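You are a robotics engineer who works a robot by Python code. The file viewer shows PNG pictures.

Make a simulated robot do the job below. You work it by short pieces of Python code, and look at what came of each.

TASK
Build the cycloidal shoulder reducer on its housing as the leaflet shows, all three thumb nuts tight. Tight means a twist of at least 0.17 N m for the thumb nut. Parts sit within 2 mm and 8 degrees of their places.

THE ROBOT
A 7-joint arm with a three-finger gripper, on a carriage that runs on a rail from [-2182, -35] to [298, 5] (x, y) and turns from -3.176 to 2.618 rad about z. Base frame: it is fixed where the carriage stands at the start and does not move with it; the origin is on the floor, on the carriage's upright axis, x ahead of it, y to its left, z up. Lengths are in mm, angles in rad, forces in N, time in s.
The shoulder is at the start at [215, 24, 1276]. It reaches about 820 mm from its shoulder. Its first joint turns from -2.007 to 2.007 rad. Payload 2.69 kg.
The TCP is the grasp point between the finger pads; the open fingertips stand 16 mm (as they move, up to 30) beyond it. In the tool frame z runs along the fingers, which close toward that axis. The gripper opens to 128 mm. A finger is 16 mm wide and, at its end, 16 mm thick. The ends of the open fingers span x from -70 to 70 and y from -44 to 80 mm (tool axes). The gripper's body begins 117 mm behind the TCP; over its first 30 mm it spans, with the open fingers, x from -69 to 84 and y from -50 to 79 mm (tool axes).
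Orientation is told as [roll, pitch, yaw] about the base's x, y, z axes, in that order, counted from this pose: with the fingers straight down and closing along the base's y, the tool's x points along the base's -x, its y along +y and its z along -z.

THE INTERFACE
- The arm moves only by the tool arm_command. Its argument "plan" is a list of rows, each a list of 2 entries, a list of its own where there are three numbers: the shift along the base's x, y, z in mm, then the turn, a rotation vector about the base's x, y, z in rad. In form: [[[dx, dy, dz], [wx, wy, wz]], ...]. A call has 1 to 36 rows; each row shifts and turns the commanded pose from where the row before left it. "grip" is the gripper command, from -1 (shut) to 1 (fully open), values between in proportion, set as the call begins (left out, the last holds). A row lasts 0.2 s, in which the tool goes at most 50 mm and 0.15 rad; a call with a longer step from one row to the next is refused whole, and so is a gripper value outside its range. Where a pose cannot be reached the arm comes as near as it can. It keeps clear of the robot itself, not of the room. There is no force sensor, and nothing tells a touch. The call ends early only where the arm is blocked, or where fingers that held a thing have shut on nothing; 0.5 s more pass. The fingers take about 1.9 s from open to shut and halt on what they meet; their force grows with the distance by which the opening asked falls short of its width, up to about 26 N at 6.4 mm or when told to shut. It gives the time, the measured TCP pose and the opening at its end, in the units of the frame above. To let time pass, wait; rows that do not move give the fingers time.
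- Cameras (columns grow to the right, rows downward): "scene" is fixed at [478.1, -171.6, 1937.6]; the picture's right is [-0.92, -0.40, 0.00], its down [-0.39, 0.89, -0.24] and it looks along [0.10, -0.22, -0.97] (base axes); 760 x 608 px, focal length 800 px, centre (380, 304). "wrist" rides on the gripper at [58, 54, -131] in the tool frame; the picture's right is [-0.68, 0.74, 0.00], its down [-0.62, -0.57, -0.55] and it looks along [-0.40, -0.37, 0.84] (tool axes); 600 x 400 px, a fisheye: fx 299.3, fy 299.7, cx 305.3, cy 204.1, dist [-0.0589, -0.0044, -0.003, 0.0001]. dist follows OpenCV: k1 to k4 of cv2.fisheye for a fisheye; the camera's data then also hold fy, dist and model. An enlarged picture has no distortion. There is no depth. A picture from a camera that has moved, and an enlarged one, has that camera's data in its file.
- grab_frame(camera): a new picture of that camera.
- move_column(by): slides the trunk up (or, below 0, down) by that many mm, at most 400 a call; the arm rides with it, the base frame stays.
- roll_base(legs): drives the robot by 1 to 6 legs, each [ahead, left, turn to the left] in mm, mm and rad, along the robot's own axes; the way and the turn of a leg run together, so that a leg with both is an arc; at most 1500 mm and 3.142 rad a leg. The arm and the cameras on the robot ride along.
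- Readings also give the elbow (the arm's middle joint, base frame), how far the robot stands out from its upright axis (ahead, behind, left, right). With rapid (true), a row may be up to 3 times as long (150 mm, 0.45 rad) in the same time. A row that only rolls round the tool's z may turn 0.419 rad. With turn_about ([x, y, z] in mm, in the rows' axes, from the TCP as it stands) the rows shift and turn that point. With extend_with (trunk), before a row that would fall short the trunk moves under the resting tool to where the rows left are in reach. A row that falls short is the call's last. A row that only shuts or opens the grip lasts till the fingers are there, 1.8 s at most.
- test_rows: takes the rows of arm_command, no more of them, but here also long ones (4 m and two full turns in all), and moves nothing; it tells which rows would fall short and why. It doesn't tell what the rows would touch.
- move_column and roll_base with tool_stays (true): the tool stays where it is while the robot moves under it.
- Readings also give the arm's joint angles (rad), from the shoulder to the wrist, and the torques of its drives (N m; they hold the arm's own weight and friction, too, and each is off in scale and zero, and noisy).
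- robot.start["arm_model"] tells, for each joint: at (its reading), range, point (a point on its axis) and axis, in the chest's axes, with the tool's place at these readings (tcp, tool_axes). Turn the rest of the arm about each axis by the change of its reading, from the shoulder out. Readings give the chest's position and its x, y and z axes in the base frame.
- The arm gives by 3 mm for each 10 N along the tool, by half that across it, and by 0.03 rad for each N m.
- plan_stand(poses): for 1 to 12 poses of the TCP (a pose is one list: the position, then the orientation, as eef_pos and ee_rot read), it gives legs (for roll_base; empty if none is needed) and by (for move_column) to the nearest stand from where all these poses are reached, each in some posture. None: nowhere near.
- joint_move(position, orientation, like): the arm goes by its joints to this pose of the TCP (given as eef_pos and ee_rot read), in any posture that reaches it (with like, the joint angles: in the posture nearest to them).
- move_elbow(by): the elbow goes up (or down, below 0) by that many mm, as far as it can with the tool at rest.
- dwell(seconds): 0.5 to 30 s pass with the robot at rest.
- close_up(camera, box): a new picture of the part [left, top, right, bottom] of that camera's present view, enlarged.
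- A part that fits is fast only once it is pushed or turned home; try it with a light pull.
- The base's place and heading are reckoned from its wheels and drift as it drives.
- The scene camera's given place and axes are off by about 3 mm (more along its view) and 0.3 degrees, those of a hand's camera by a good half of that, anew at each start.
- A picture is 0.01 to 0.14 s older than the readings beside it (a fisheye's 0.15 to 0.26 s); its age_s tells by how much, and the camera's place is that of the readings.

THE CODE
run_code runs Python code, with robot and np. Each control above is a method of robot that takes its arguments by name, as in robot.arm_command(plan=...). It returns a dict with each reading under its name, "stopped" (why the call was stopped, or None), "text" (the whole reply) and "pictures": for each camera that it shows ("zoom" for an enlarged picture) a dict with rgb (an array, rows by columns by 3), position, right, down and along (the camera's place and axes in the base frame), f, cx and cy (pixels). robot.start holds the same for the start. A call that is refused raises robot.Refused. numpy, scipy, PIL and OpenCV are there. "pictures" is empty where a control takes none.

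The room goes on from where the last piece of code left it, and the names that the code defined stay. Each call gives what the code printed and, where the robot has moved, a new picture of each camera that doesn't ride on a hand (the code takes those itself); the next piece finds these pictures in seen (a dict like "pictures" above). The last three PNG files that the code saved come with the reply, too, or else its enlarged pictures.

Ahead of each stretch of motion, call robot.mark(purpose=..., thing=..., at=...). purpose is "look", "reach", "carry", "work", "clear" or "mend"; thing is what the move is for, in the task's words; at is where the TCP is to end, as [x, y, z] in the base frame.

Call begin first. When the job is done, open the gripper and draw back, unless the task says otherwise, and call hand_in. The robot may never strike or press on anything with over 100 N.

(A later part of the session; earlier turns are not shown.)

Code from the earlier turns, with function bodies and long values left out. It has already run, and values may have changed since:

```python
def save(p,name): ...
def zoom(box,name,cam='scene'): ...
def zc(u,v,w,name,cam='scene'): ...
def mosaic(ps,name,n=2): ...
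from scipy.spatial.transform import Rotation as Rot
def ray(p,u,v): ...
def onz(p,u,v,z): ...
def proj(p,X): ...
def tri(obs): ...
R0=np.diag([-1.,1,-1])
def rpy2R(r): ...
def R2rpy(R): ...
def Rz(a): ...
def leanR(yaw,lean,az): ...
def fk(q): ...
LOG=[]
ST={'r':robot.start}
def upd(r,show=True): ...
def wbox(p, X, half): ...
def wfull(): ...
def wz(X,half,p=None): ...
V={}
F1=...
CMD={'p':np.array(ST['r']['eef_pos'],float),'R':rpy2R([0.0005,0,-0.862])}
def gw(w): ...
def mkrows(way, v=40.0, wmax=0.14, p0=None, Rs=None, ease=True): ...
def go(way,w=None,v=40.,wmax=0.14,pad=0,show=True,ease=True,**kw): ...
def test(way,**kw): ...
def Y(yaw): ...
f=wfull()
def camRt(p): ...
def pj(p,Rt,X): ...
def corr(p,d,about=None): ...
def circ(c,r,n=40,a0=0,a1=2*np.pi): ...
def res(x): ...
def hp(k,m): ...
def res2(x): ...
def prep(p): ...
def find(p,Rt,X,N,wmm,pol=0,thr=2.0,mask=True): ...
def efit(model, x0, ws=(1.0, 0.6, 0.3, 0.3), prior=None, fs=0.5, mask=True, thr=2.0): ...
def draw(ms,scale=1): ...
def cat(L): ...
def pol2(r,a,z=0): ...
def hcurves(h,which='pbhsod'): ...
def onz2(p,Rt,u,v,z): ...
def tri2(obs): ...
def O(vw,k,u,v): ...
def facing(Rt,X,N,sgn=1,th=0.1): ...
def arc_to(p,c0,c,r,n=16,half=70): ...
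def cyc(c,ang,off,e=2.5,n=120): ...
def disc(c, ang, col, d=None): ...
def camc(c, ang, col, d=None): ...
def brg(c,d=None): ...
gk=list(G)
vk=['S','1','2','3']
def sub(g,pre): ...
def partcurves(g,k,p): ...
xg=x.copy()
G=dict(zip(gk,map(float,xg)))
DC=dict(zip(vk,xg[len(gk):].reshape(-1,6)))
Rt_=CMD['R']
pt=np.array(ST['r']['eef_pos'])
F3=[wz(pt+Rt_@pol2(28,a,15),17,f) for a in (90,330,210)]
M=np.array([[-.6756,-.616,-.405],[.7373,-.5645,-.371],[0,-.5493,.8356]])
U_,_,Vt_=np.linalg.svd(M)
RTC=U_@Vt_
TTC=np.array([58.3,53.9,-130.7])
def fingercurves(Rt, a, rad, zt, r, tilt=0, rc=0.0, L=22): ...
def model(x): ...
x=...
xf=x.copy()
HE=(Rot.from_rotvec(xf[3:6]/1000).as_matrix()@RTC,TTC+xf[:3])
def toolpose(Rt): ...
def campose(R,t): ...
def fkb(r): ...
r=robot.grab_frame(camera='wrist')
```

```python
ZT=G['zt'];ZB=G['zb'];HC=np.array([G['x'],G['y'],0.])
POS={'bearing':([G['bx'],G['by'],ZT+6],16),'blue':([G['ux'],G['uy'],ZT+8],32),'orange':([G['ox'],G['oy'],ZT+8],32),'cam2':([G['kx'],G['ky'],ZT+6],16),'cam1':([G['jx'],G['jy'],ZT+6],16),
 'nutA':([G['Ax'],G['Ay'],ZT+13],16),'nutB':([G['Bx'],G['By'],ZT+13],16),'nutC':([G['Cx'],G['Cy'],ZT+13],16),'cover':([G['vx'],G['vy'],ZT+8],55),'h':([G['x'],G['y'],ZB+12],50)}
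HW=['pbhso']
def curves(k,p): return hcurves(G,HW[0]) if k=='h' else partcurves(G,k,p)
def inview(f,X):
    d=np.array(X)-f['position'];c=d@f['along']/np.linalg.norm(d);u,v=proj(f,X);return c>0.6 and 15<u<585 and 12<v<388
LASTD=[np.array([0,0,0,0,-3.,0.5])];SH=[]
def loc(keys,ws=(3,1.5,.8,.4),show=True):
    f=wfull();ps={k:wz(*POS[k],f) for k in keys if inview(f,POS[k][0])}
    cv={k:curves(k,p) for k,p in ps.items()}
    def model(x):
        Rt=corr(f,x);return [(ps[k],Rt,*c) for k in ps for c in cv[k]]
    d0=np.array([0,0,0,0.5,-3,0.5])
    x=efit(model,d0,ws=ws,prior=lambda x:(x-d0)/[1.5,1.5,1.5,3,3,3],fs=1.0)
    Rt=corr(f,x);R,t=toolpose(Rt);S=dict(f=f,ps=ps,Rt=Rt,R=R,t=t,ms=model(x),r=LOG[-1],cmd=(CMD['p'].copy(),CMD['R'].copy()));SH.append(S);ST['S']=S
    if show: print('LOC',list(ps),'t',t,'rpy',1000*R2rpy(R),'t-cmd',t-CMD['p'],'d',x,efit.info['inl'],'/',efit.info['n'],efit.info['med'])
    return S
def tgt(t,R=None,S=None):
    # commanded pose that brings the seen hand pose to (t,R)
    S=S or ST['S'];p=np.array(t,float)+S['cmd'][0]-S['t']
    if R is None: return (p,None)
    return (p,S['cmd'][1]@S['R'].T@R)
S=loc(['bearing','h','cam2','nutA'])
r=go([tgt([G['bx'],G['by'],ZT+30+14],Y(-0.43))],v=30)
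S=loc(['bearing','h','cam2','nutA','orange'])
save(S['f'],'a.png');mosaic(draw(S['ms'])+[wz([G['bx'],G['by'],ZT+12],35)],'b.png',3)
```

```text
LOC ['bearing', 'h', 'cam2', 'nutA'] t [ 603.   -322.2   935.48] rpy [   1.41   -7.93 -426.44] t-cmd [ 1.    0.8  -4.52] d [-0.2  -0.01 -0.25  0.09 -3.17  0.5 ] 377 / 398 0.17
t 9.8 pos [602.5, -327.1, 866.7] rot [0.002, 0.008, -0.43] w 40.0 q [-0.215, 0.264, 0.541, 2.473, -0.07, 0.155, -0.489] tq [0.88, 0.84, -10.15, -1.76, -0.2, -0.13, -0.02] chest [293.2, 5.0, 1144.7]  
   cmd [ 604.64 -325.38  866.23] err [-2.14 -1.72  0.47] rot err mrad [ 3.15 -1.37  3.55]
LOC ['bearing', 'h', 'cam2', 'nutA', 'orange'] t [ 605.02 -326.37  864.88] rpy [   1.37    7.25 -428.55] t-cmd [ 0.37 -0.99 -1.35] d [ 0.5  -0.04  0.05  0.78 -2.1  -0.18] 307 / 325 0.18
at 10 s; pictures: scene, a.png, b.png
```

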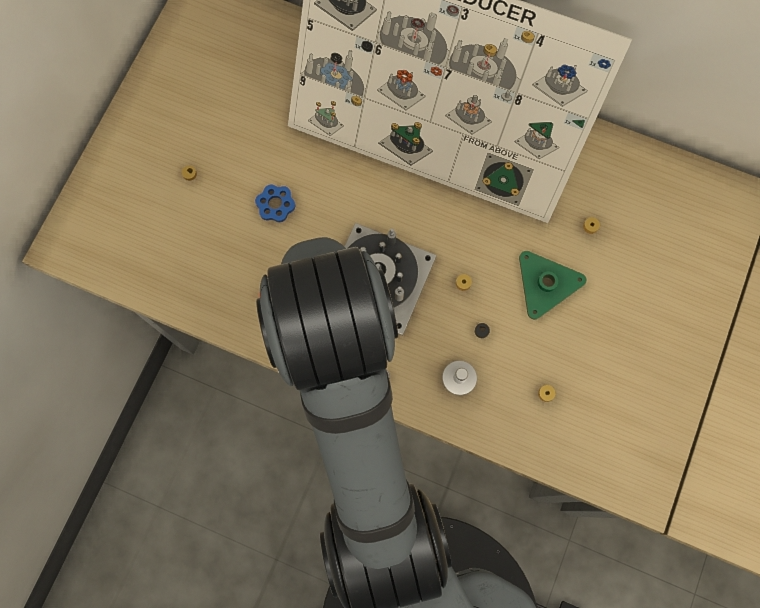

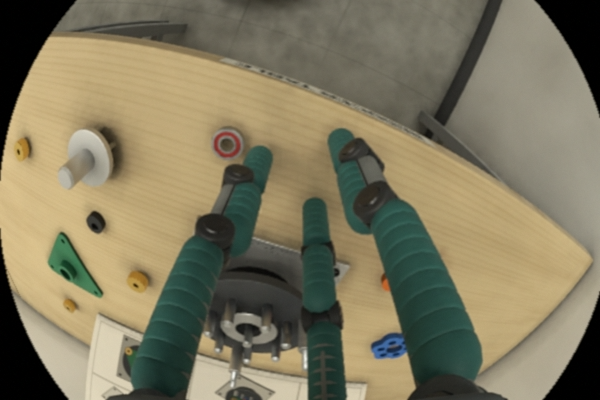

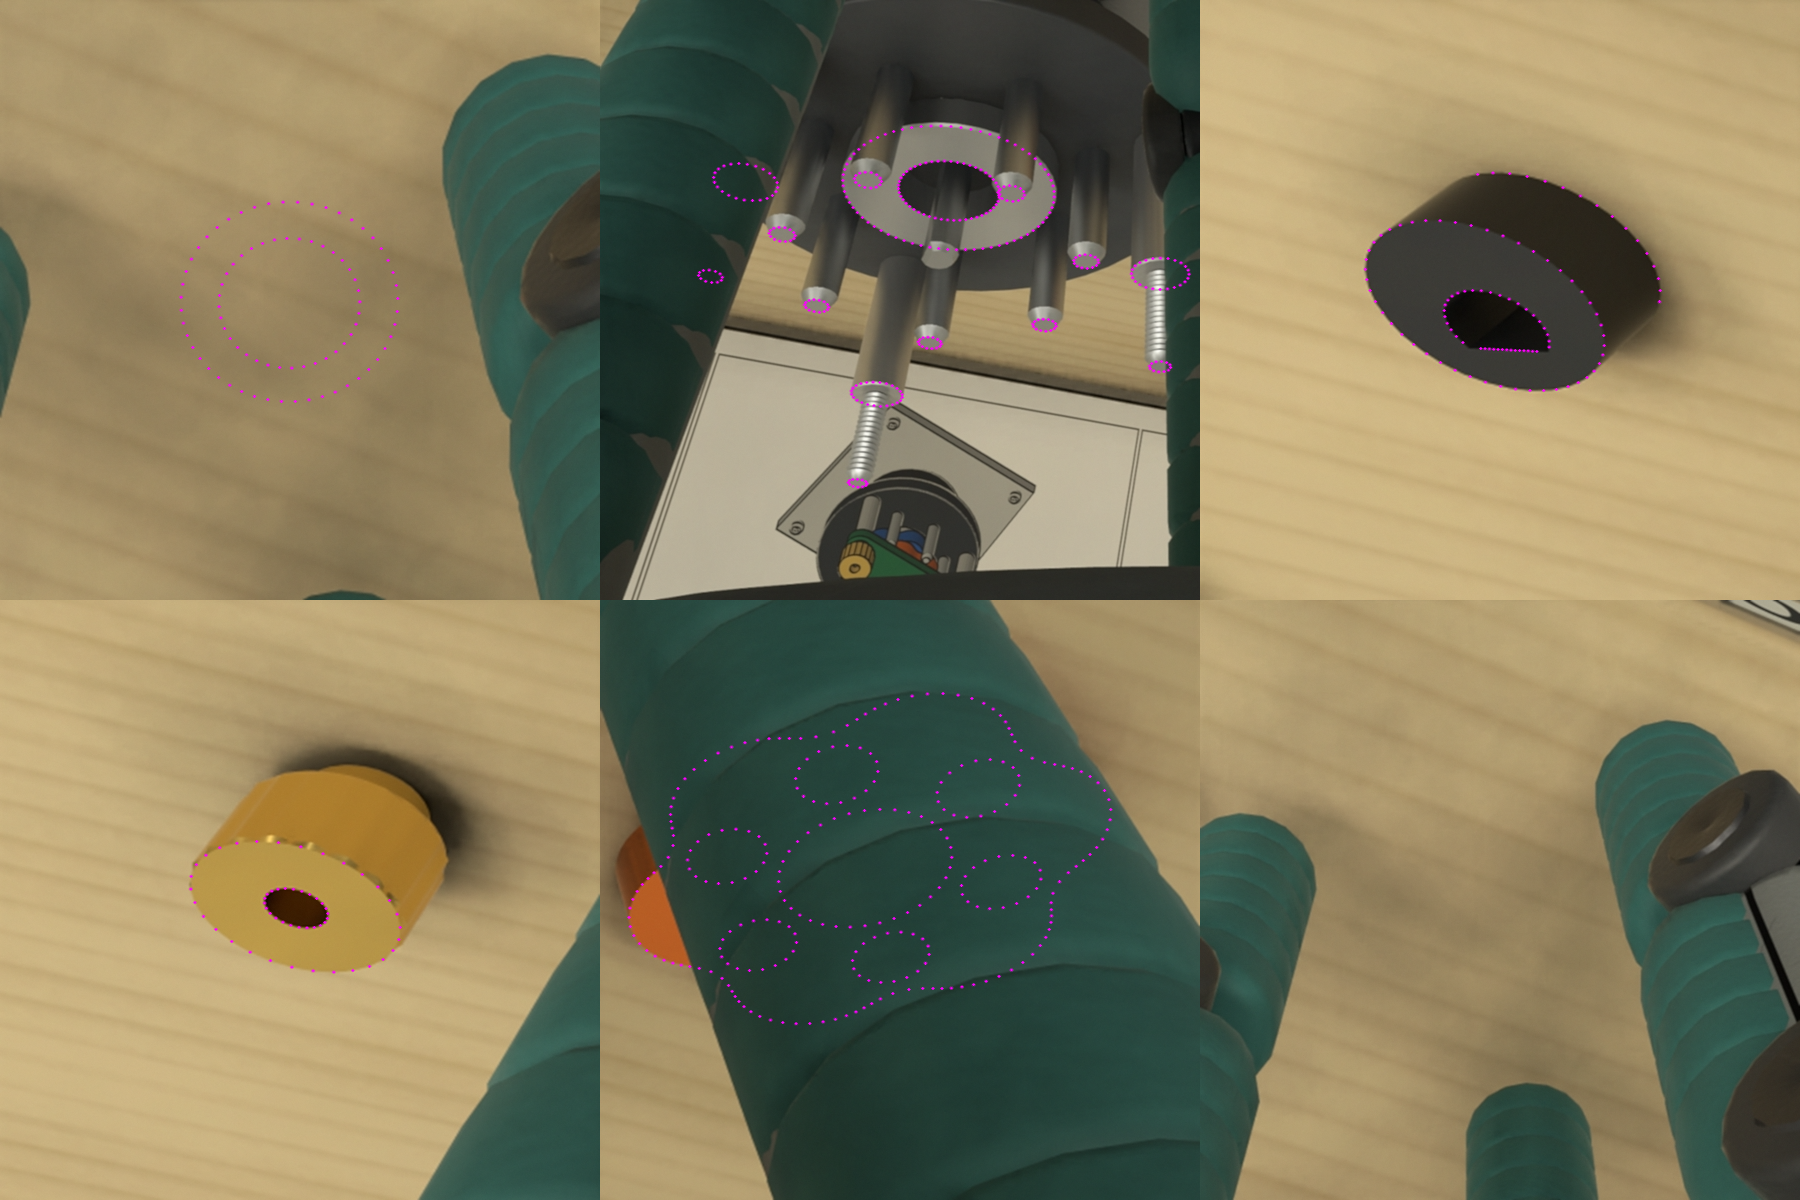

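```python
f=wfull();X=onz(f,227,144,ZT+7);print(X)
p=wz(X,18,f);Rt=S['Rt']
def fitpart(p,Rt,fn,x0,ws=(3,2,1,.5,.3),prior=None,**kw):
    m=lambda x:[(p,Rt,*c) for c in fn(x)]
    x=efit(m,x0,ws=ws,fs=1.0,prior=prior,**kw);fitpart.ms=m(x);print('fit',x,efit.info['inl'],'/',efit.info['n'],efit.info['med'],'sd',efit.info['sd']);return x
xb_=fitpart(p,Rt,lambda x:brg([x[0],x[1],ZT+G['bh']],sub(G,'b_')),X[:2])
xb3=fitpart(p,Rt,lambda x:brg(x,sub(G,'b_')),[*xb_,ZT+G['bh']],ws=(.5,.3))
V['4']={'out':wz([448,-375,ZT+22],32,f),'Rt':Rt}
mosaic(draw(fitpart.ms)+[V['4']['out']],'b.png');save(f,'a.png')
```

```text
[ 553.03 -333.69  824.71]
fit [ 554.11 -334.46] 84 / 84 0.11 sd [0.01 0.01]
fit [ 554.11 -334.44  824.52] 84 / 84 0.12 sd [0.01 0.05 0.1 ]
at 10 s; pictures: b.png, a.png
```

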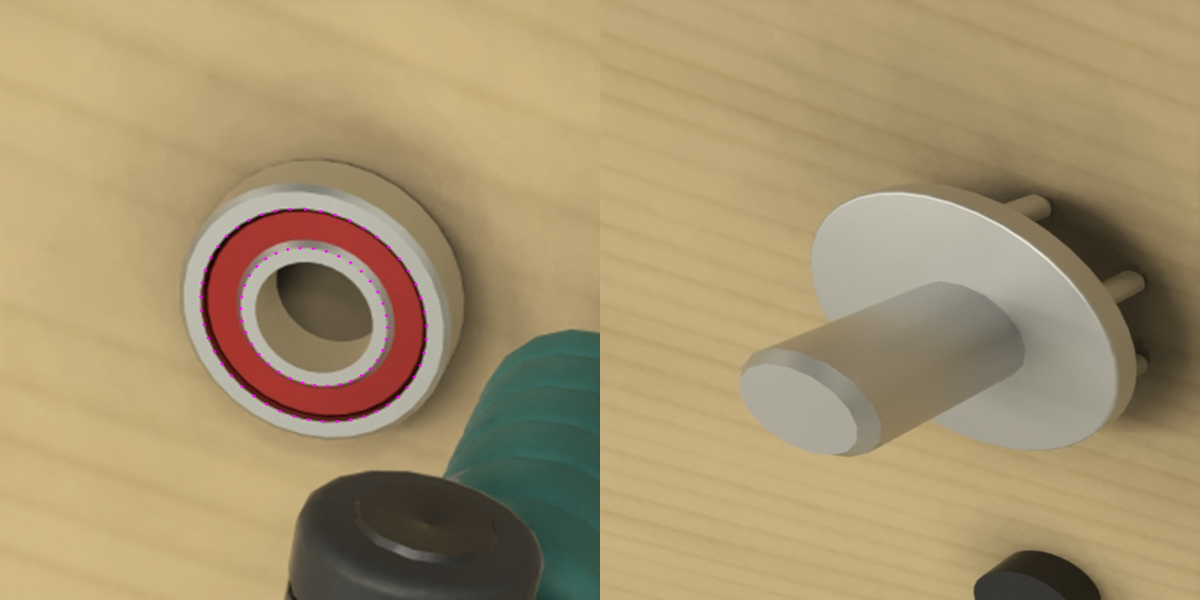

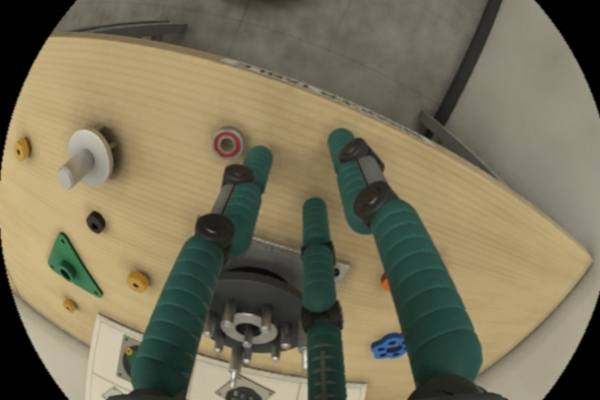

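```python
G['bx'],G['by']=map(float,xb_);POS['bearing']=([G['bx'],G['by'],ZT+6],16)
RB=Rot.from_rotvec([-0.001,0.002,-0.002]).as_matrix()   # typical command offset for a level hand
def YC(yaw): return RB@Y(yaw)
way=[(np.array([G['bx'],G['by'],ZT+30+12])+[-.5,.5,1.5],YC(-0.43)),(np.array([G['bx'],G['by'],ZT+31.2])+[-.5,.5,1.5],None)]
test(way,v=20)
for k in ['nutB','cam2','blue','nutC']:
    test([(np.array(POS[k][0])+[0,0,120],None),(np.array(POS[k][0])+[0,0,24],None)])
```

```text
every row is in reach
every row is in reach
every row is in reach
every row is in reach
every row is in reach
at 10 s; pictures: scene
```

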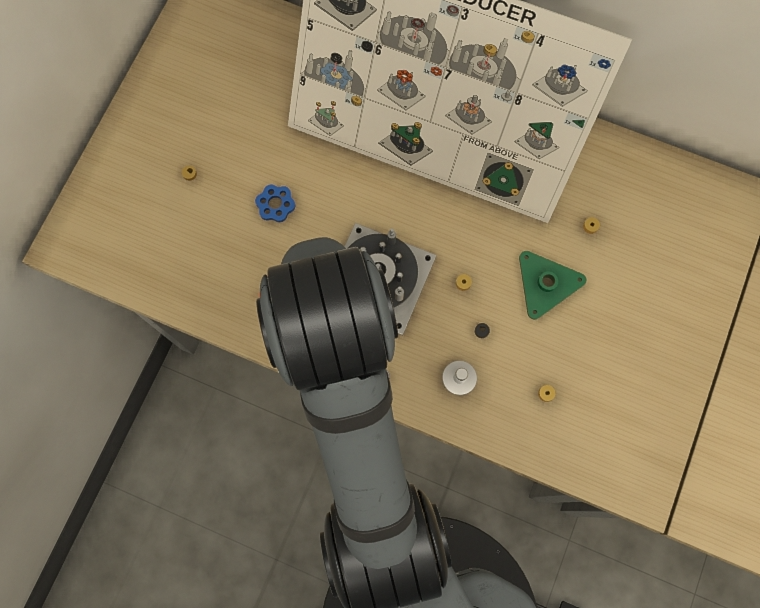

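```python
robot.mark(purpose='reach',thing='bearing',at=[554,-334,850])
OFF=np.array([-.5,.5,1.8])
r=go([(np.array([G['bx'],G['by'],ZT+30+15])+OFF,YC(-0.43),22),(np.array([G['bx'],G['by'],ZT+30+6])+OFF,None,8)])
S=loc(['bearing','h','cam2','nutA','orange'])
save(S['f'],'a.png');mosaic(draw(S['ms'])[:2]+[wz([G['bx'],G['by'],ZT+12],30)],'b.png',3)
```

```text
t 11.2 pos [551.4, -335.0, 857.0] rot [0.002, 0.005, -0.434] w 40.0 q [-0.246, 0.531, 0.565, 2.55, -0.073, 0.035, -0.656] tq [0.94, 1.11, -9.66, -1.55, -0.27, 0.05, 0.0] chest [293.1, 5.1, 1144.7]  
   cmd [ 553.61 -333.96  855.51] err [-2.21 -1.04  1.49] rot err mrad [ 4.91  1.7  -2.01]
LOC ['bearing', 'h', 'cam2', 'nutA', 'orange'] t [ 553.07 -335.84  855.01] rpy [   2.04    1.86 -428.54] t-cmd [-0.54 -1.88 -0.5 ] d [-0.64 -0.99 -0.9  -0.56 -3.47  1.41] 336 / 392 0.23
at 11 s; pictures: scene, a.png, b.png
```

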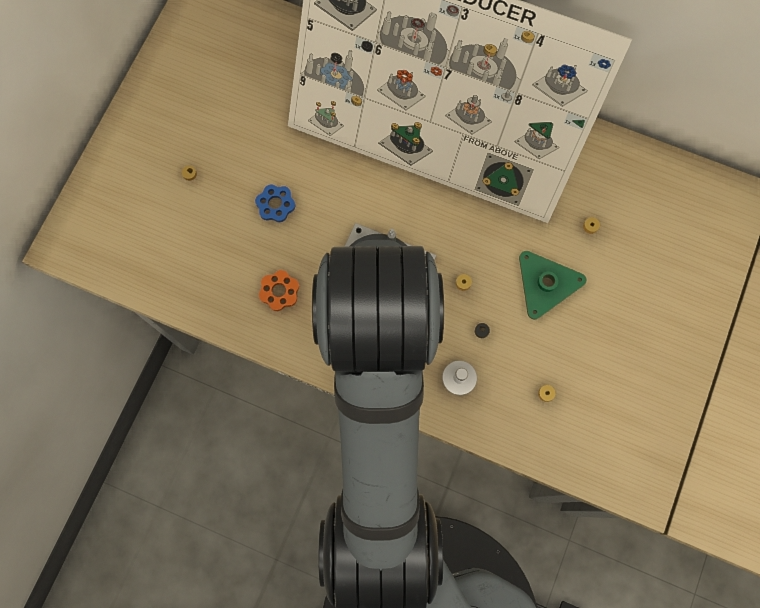

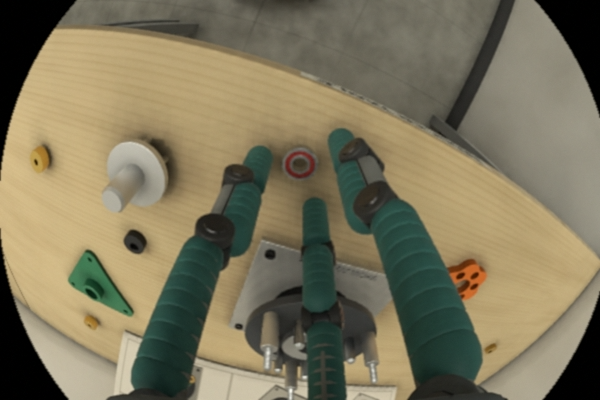

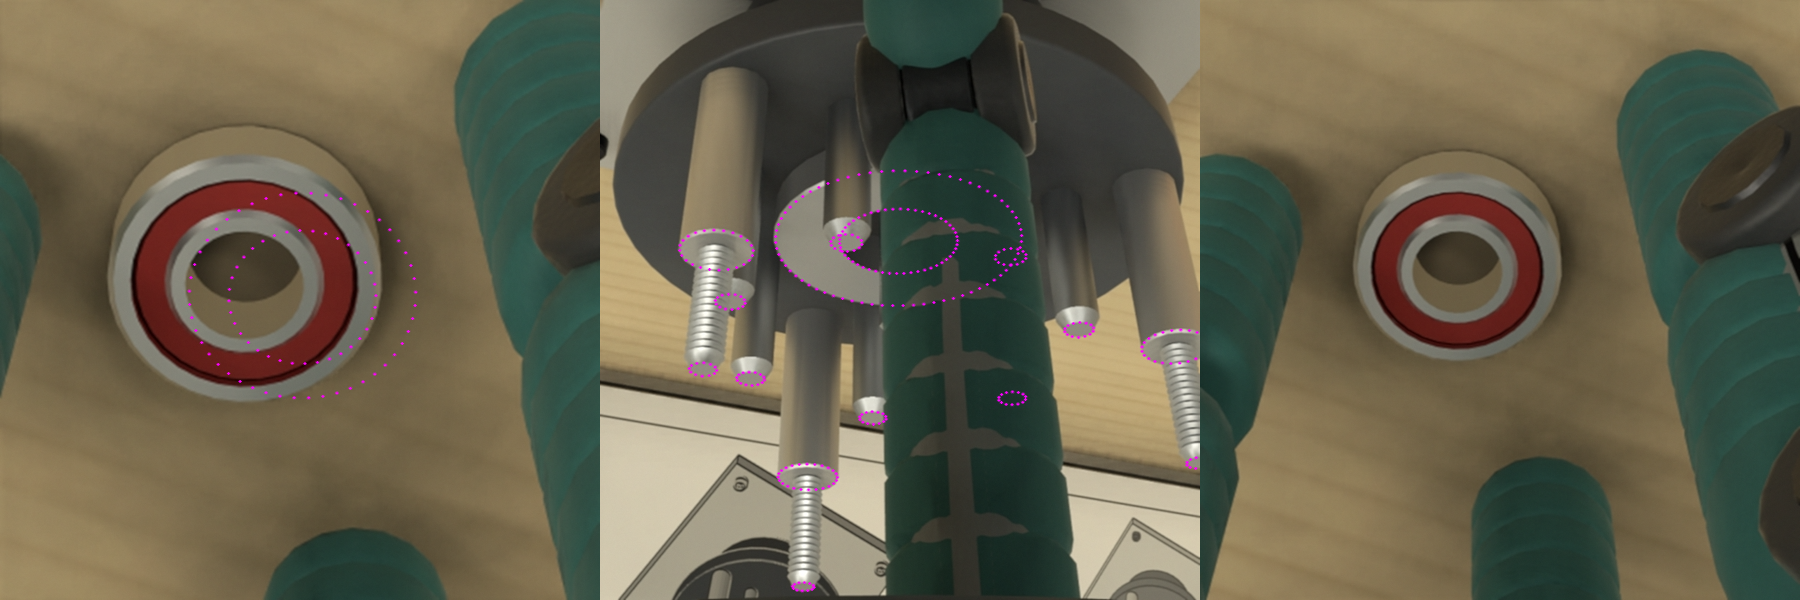

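```python
S=loc(['h','cam2','nutA','orange','nutB'])
def shot(X,hw): return wz(X,hw,ST['S']['f'])
p=shot([550,-335,ZT+6],16);X=onz2(SH[-2]['ps']['bearing'],S['Rt'],245,284,ZT+6.8)
xb3=fitpart(p,S['Rt'],lambda x:brg(x,sub(G,'b_')),X,ws=(1,.5,.3))
V['5']={'out':shot([448,-375,ZT+22],32),'Rt':S['Rt']}
G['bx'],G['by']=map(float,xb3[:2]);POS['bearing']=([G['bx'],G['by'],ZT+6],16)
r=go([tgt([G['bx'],G['by'],ZT+30+0.9],Y(-0.43))],v=4)
S=loc(['bearing','h','cam2','nutA','orange'])
mosaic(draw(S['ms'])[:1]+[shot([G['bx'],G['by'],ZT+5],35)],'b.png',2)
```

```text
LOC ['h', 'cam2', 'nutA', 'orange'] t [ 553.06 -335.84  855.  ] rpy [   1.92    1.75 -428.51] t-cmd [-0.55 -1.88 -0.51] d [-0.66 -0.97 -0.93 -0.71 -3.52  1.44] 329 / 367 0.19
fit [ 549.39 -335.26  824.48] 81 / 81 0.14 sd [0.02 0.05 0.1 ]
t 12.0 pos [549.6, -332.7, 851.1] rot [-0.003, -0.006, -0.431] w 40.0 q [-0.328, 0.67, 0.597, 2.543, -0.127, -0.003, -0.646] tq [0.99, 0.7, -10.35, -0.87, -0.29, 0.05, 0.02] chest [292.9, 4.8, 1144.7]  
   cmd [ 549.94 -333.38  849.12] err [-0.34  0.68  1.98] rot err mrad [-1.77 -5.41  2.48]
LOC ['bearing', 'h', 'cam2', 'nutA', 'orange'] t [ 550.7  -334.29  848.82] rpy [   1.08   -0.44 -429.19] t-cmd [ 0.77 -0.91 -0.3 ] d [ 1.52 -1.38  0.83  6.33  1.64 -1.2 ] 385 / 420 0.19
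at 12 s; pictures: scene, b.png
```

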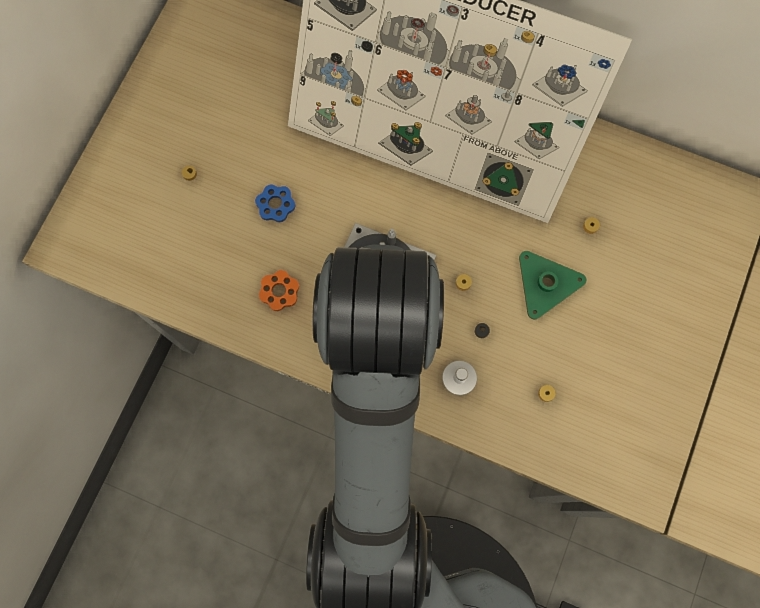

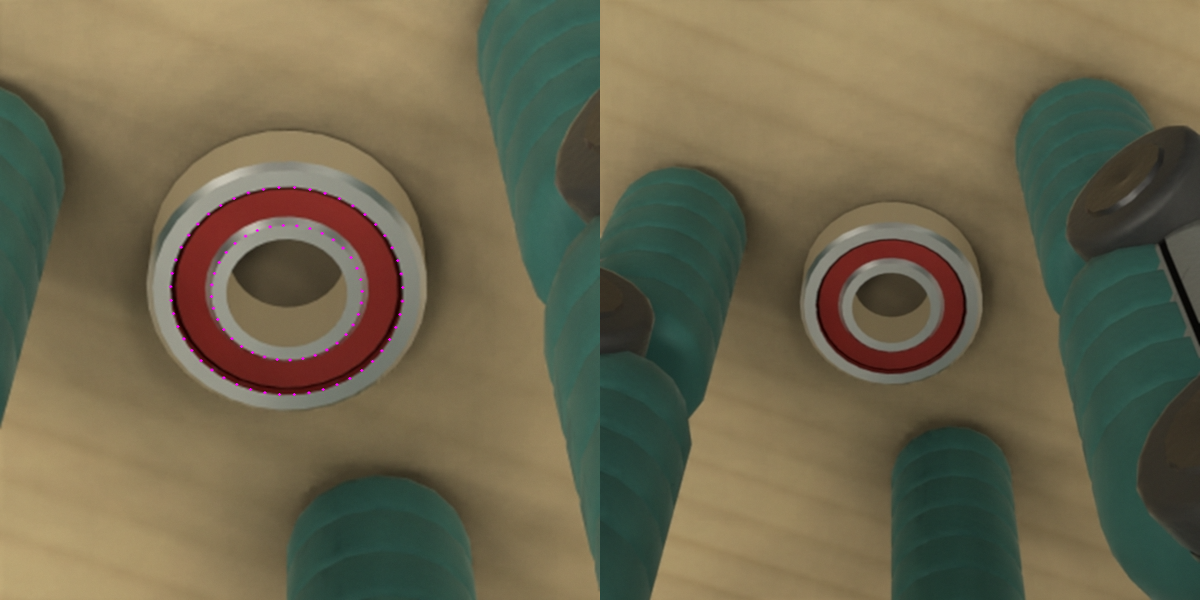

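```python
def grip(w,show=True):
    r=robot.arm_command(plan=[[[0,0,0],[0,0,0]]],grip=gw(w));upd(r,show);LOG[-1]['cmd']=(CMD['p'].copy(),CMD['R'].copy());return r
# hand frame U: origin TCP, z up, = tool axes @ R0
def partloc(kind):
    o=[0,0,0.]
    if kind=='bearing': return brg(o,sub(G,'b_'))
    if kind in('blue','orange'): return disc(o,0,kind,sub(G,'d_'))
    if kind in('cam1','cam2'): return camc(o,0,kind,sub(G,'c_'))
    if kind=='nut': return [(*circ(o,G['nrh'],24),0),(*circ(o,G['nr'],48),0)]
def placed(cv,x):
    R=Rot.from_rotvec([x[4]/1000,x[5]/1000,0]).as_matrix()@Rz(np.radians(x[3]))
    return [(X@R.T+x[:3],N@R.T,pol) for X,N,pol in cv]
RtU=(R0@HE[0],R0@HE[1])
def heldpic(c,hw):
    f=wfull();Rc,tc=camRt(f);X=tc+Rc@RtU[0].T@(np.array(c[:3])-RtU[1]);return wz(X,hw,f)
def held(kind,x0,hw=16,ws=(2,1,.5,.3),sym=False,tilt=60,cv=None):
    p=heldpic(x0,hw);cv=cv or partloc(kind);x0=np.array(x0,float)
    x=fitpart(p,RtU,lambda x:placed(cv,x),x0,ws=ws,prior=lambda x:np.r_[(x[3]-x0[3])/(0.01 if sym else 20),x[4:6]/tilt]);ST['held']=x;return x
r=grip(17)
hb=held('bearing',[0,0,-24.3,0,0,0],sym=True)
mosaic(draw(fitpart.ms)+[heldpic(hb,32)],'b.png',2)
```

```text
t 13.1 pos [549.5, -332.7, 851.1] rot [-0.003, -0.004, -0.431] w 21.3 q [-0.33, 0.674, 0.597, 2.541, -0.127, -0.002, -0.648] tq [1.4, 0.33, -9.87, -1.12, -0.17, -0.06, -0.04] chest [293.1, 4.8, 1144.7]  
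fit [  0.27  -0.18 -24.43   0.     1.22  -9.06] 68 / 69 0.14 sd [0.08 0.08 0.22 0.01 3.71 4.11]
at 13 s; pictures: scene, b.png
```

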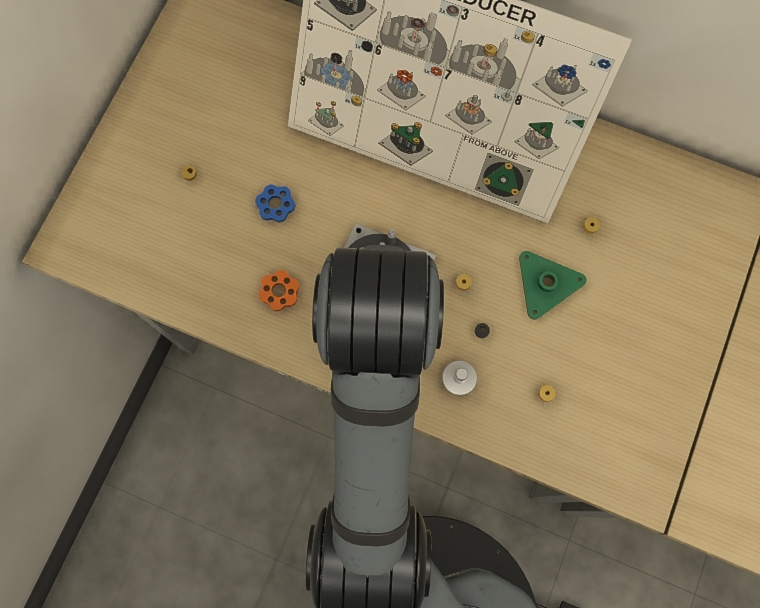

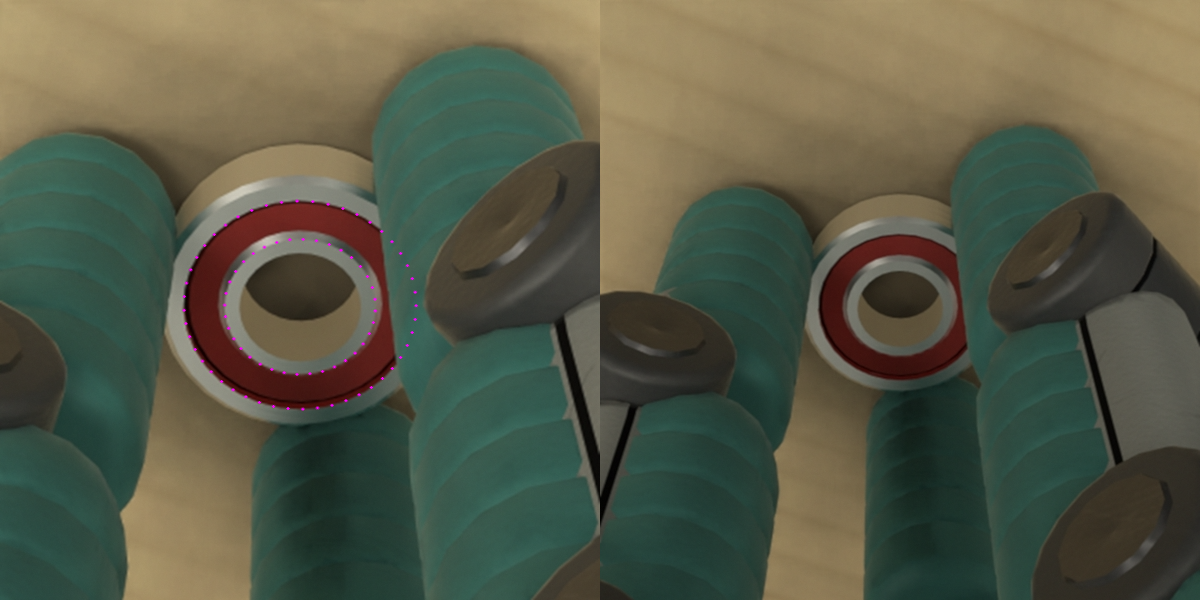

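```python
robot.mark(purpose='carry',thing='bearing',at=[612,-465,896])
def arcway(p0,p1,ztop,R1,n=8,up=0.35,dn=0.35,v=40):
    # rounded way: rise, cross, sink
    p0=np.array(p0,float);p1=np.array(p1,float);Ra=CMD['R'];w=Rot.from_matrix(R1@Ra.T).as_rotvec()
    return w
yaw=-0.356
OFF=np.array([-.3,1.0,1.0])
way=[([551,-336,880],None),([562,-360,940],YC(-0.41)),([582,-402,956],YC(-0.38)),([608,-456,950],YC(yaw)),(HC+[0,0,936]+OFF,None,20),(HC+[0,0,918]+OFF,None,12)]
r=go(way,v=35)
S=loc(['h','cam2','nutA','orange','blue'])
hb=held('bearing',hb,sym=True)
def partW(S,x):
    RU=S['R']@R0;R=RU@Rot.from_rotvec([x[4]/1000,x[5]/1000,0]).as_matrix()@Rz(np.radians(x[3]));return S['t']+RU@x[:3],R
print(partW(S,hb)[0]-HC)
save(S['f'],'a.png');mosaic(draw(S['ms'])[:1]+draw(fitpart.ms),'b.png',2)
```

```text
t 15.5 pos [611.4, -464.4, 921.9] rot [-0.001, 0.004, -0.361] w 21.3 q [-0.195, 0.459, 0.597, 1.881, -0.206, 0.77, -0.958] tq [0.73, 0.85, -13.4, -3.89, -0.06, -0.17, -0.01] chest [293.2, 4.6, 1144.5]  
   cmd [ 612.02 -463.86  919.  ] err [-0.62 -0.54  2.9 ] rot err mrad [ 1.47  2.09 -3.  ]
LOC ['h', 'cam2', 'nutA', 'orange', 'blue'] t [ 611.46 -465.15  920.69] rpy [  -1.9    0.6 -358.3] t-cmd [-0.56 -1.29  1.69] d [-0.35 -0.13  2.   -1.75 -0.36  1.71] 755 / 812 0.19
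fit [  0.31  -0.29 -24.45   0.    -0.44  -8.45] 66 / 67 0.12 sd [0.08 0.08 0.23 0.01 3.76 4.13]
[ -0.71  -0.7  896.25]
at 15 s; pictures: scene, a.png, b.png
```

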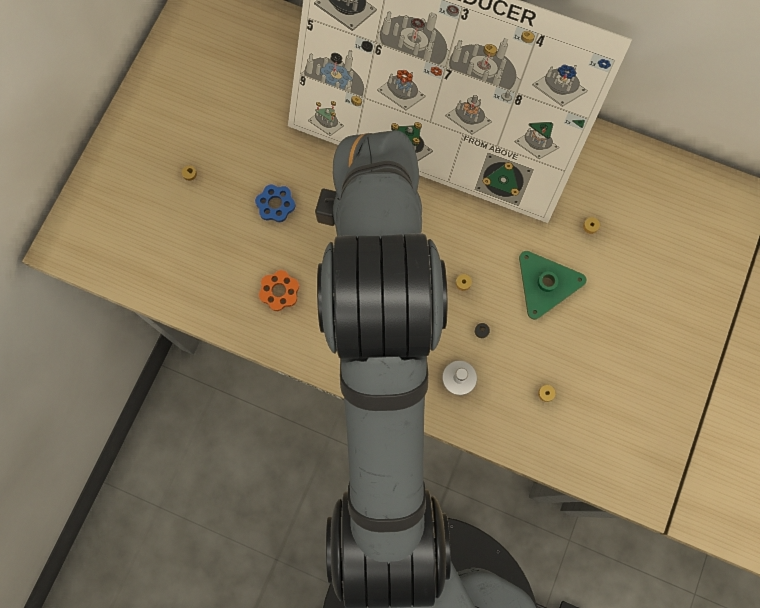

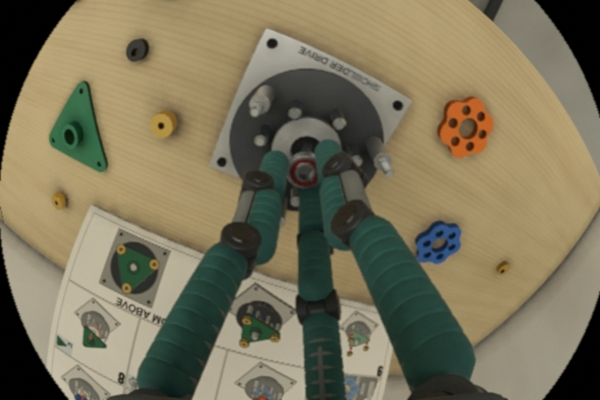

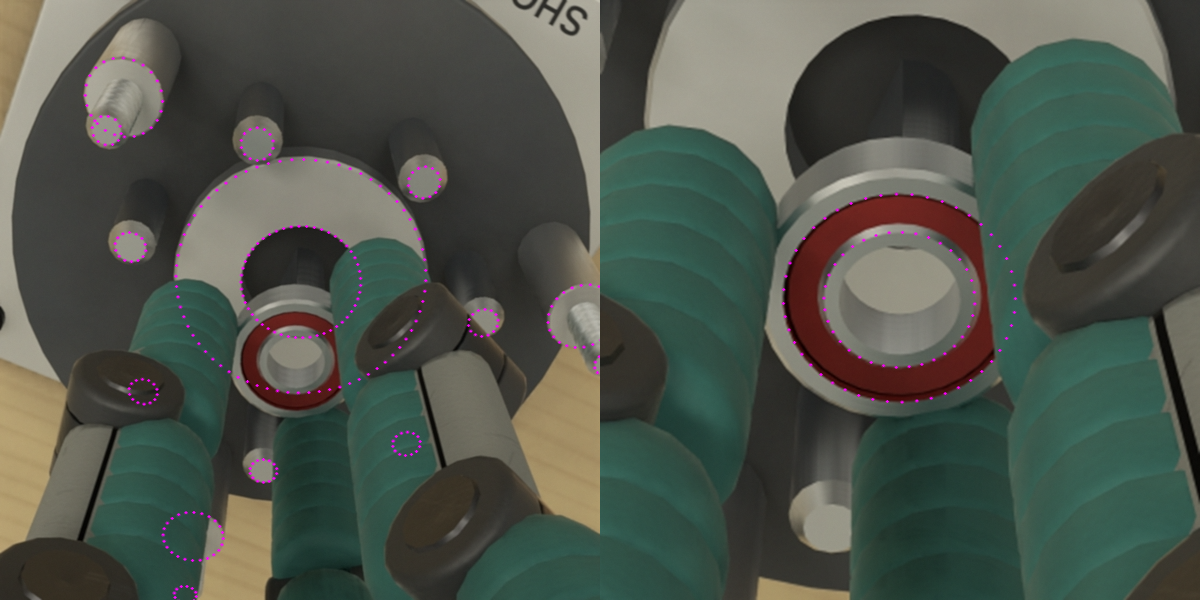

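```python
KEYS=['h','cam2','nutA','orange','blue']
def meas(kind,H,c=None,sym=False,hw=16,off=(0,0),quiet=False,cv=None,tilt=60):
    S=loc(KEYS);x=held(kind,ST['held'],hw=hw,sym=sym,cv=cv,tilt=tilt);t,R=partW(S,x);b=t+R@[off[0],off[1],-H]
    c=HC if c is None else c
    print('PART bottom-target xy',(b-c)[:2],'z',round(b[2],2),'ang',round(np.degrees(np.arctan2(R[1,0],R[0,0])),2),'tilt',1000*R[:2,2]);ST['b']=b;ST['PR']=R;return b,R
def view(name='b.png',hw=34): mosaic(draw(ST['S']['ms'])[:1]+draw(fitpart.ms)+[heldpic(ST['held'],hw)],name,3)
def rel(d,rot=None,v=4,**kw):
    return go([(CMD['p']+np.array(d,float),None if rot is None else Rot.from_rotvec(rot).as_matrix()@CMD['R'])],v=v,**kw)
rel([0.7,0.7,-8.0])
b,R=meas('bearing',6.8,sym=True);view()
```

```text
t 16.5 pos [610.6, -465.0, 912.9] rot [-0.001, 0.004, -0.361] w 21.3 q [-0.199, 0.463, 0.62, 1.885, -0.199, 0.74, -0.949] tq [0.98, 0.28, -13.58, -3.84, -0.15, -0.07, 0.03] chest [293.2, 4.8, 1144.5]  
   cmd [ 612.72 -463.16  911.  ] err [-2.12 -1.84  1.9 ] rot err mrad [ 1.47  2.09 -3.  ]
LOC ['h', 'cam2', 'nutA', 'orange', 'blue'] t [ 611.7  -465.18  911.72] rpy [  -1.28    0.73 -358.67] t-cmd [-1.02 -2.02  0.72] d [ 0.51  0.27  1.66 -0.46 -3.15  1.99] 750 / 805 0.19
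fit [  0.31  -0.3  -24.48   0.    -1.36  -8.07] 67 / 68 0.13 sd [0.08 0.08 0.22 0.01 3.76 3.99]
PART bottom-target xy [-0.41 -0.77] z 880.44 ang -20.55 tilt [-5.94  5.05]
at 17 s; pictures: scene, b.png
```

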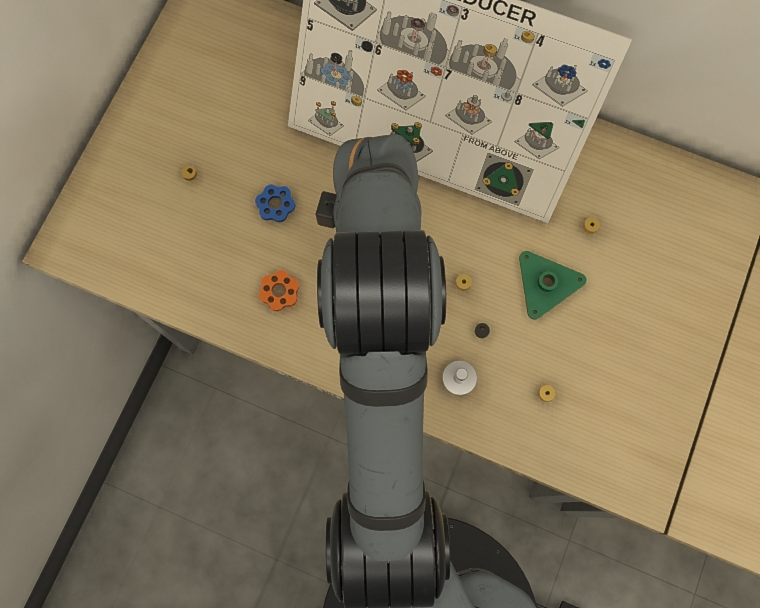

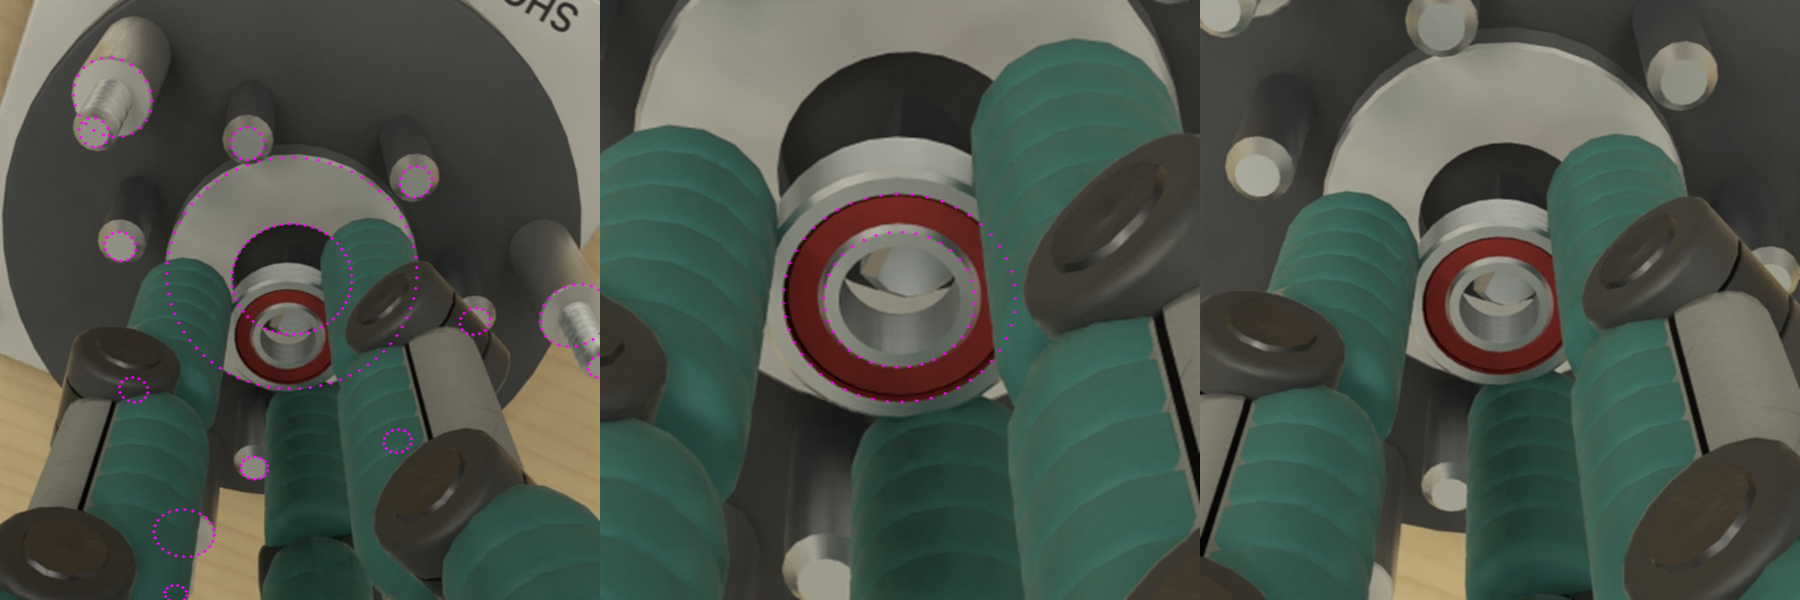

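```python
go([(CMD['p']+[0.4,0.8,-1],None,1.5),(CMD['p']+[0.4,0.8,-10],None,3)])
b,R=meas('bearing',6.8,sym=True);view()
```

```text
t 17.8 pos [611.4, -464.0, 903.3] rot [-0.006, 0.002, -0.363] w 21.3 q [-0.206, 0.468, 0.641, 1.897, -0.19, 0.7, -0.934] tq [-0.67, -0.54, -12.13, -3.33, 0.14, 0.48, -0.03] chest [293.0, 4.6, 1144.5]  
   cmd [ 613.12 -462.36  901.  ] err [-1.72 -1.64  2.3 ] rot err mrad [-3.92  1.98 -4.99]
LOC ['h', 'cam2', 'nutA', 'orange', 'blue'] t [ 612.64 -464.33  901.57] rpy [  -4.91    0.18 -358.87] t-cmd [-0.48 -1.96  0.57] d [-0.23 -0.59  1.68  0.78 -2.38  2.66] 705 / 753 0.19
fit [  0.29  -0.28 -24.41   0.    -0.63  -7.69] 67 / 68 0.12 sd [0.08 0.08 0.21 0.01 3.75 3.99]
PART bottom-target xy [0.48 0.01] z 870.36 ang -20.56 tilt [-5.08  7.82]
at 18 s; pictures: scene, b.png
```

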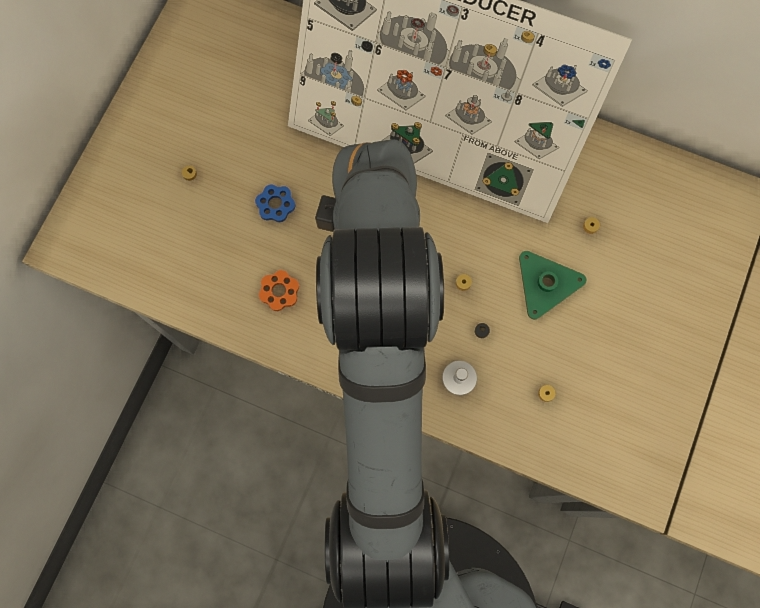

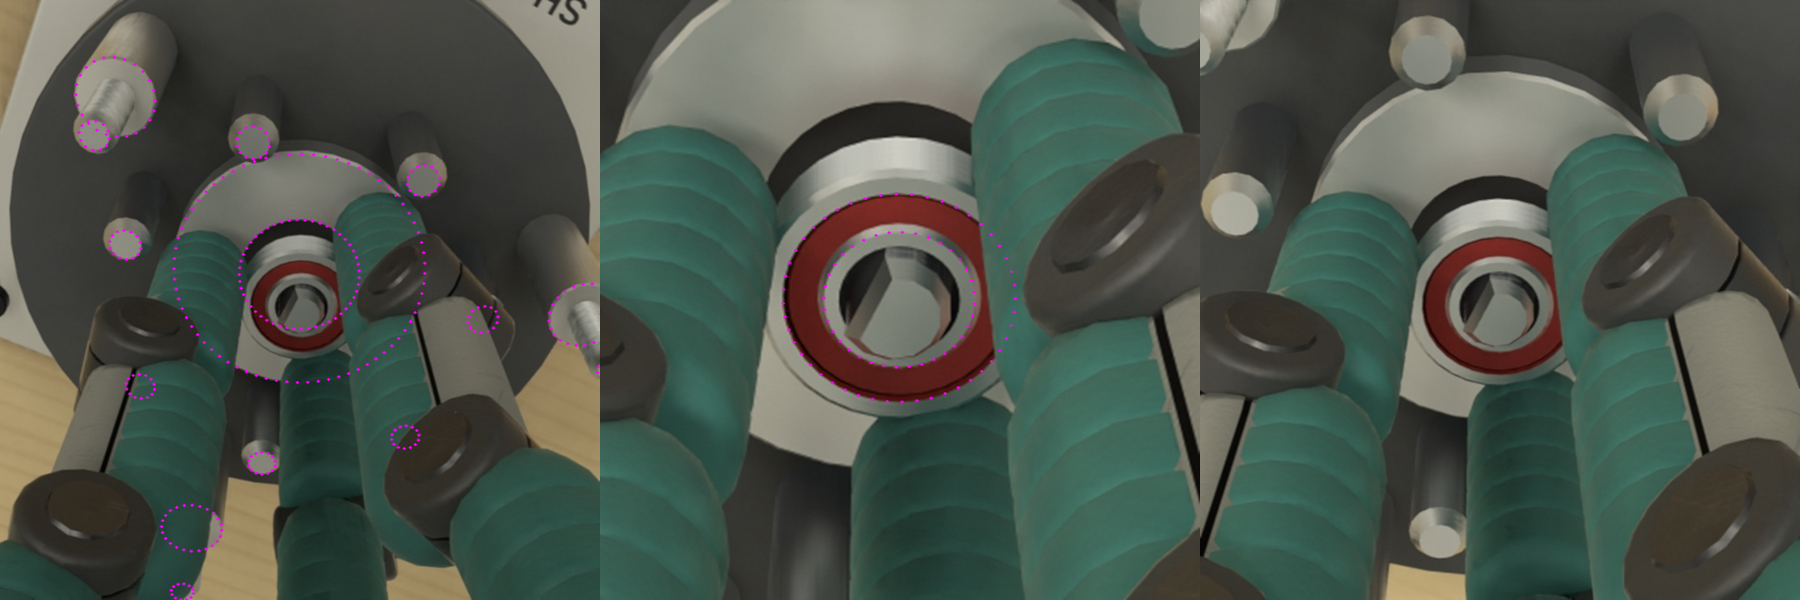

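```python
def wrench(r,r0):
    # force on the hand estimated from the change of drive torques
    p,R,pts,axs=fk(r['joint angles']);C=Rz(-0.8618);tip=p+R[:,2]*30
    J=np.cross(axs,tip-pts);dt=np.array(r['joint torques'])-np.array(r0['joint torques']);w=1/np.array([.3,.3,.5,.3,.08,.08,1])
    return -C@np.linalg.lstsq(J/1000*w[:,None],dt*w,rcond=None)[0]
rfree=LOG[-2];print(wrench(LOG[-1],rfree))
r=go([(CMD['p']+[-0.5,-0.1,-3],None,3),(CMD['p']+[-0.5,-0.1,-6.6],None,2)])
print(wrench(r,rfree))
b,R=meas('bearing',6.8,sym=True);view()
```

```text
[-1.32 -2.36  1.28]
t 18.8 pos [611.4, -463.9, 896.0] rot [-0.004, 0.0, -0.363] w 21.3 q [-0.206, 0.471, 0.656, 1.902, -0.178, 0.672, -0.934] tq [0.99, 0.2, -12.3, -2.11, -0.08, 0.8, 0.0] chest [293.2, 4.6, 1144.5]  
   cmd [ 612.62 -462.46  894.4 ] err [-1.22 -1.44  1.6 ] rot err mrad [-2.75 -0.59 -5.  ]
[ 1.31 -2.97  1.02]
LOC ['h', 'cam2', 'nutA', 'orange', 'blue'] t [ 612.13 -464.21  894.87] rpy [  -3.47   -1.76 -359.24] t-cmd [-0.49 -1.75  0.47] d [ 0.27 -0.66  0.25 -1.15 -0.67  1.16] 696 / 746 0.17
fit [  0.35  -0.34 -24.58   0.    -4.29 -12.56] 51 / 54 0.15 sd [0.09 0.09 0.26 0.01 4.5  4.6 ]
PART bottom-target xy [0.1  0.02] z 863.5 ang -20.58 tilt [-10.67  12.31]
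at 19 s; pictures: scene, b.png
```

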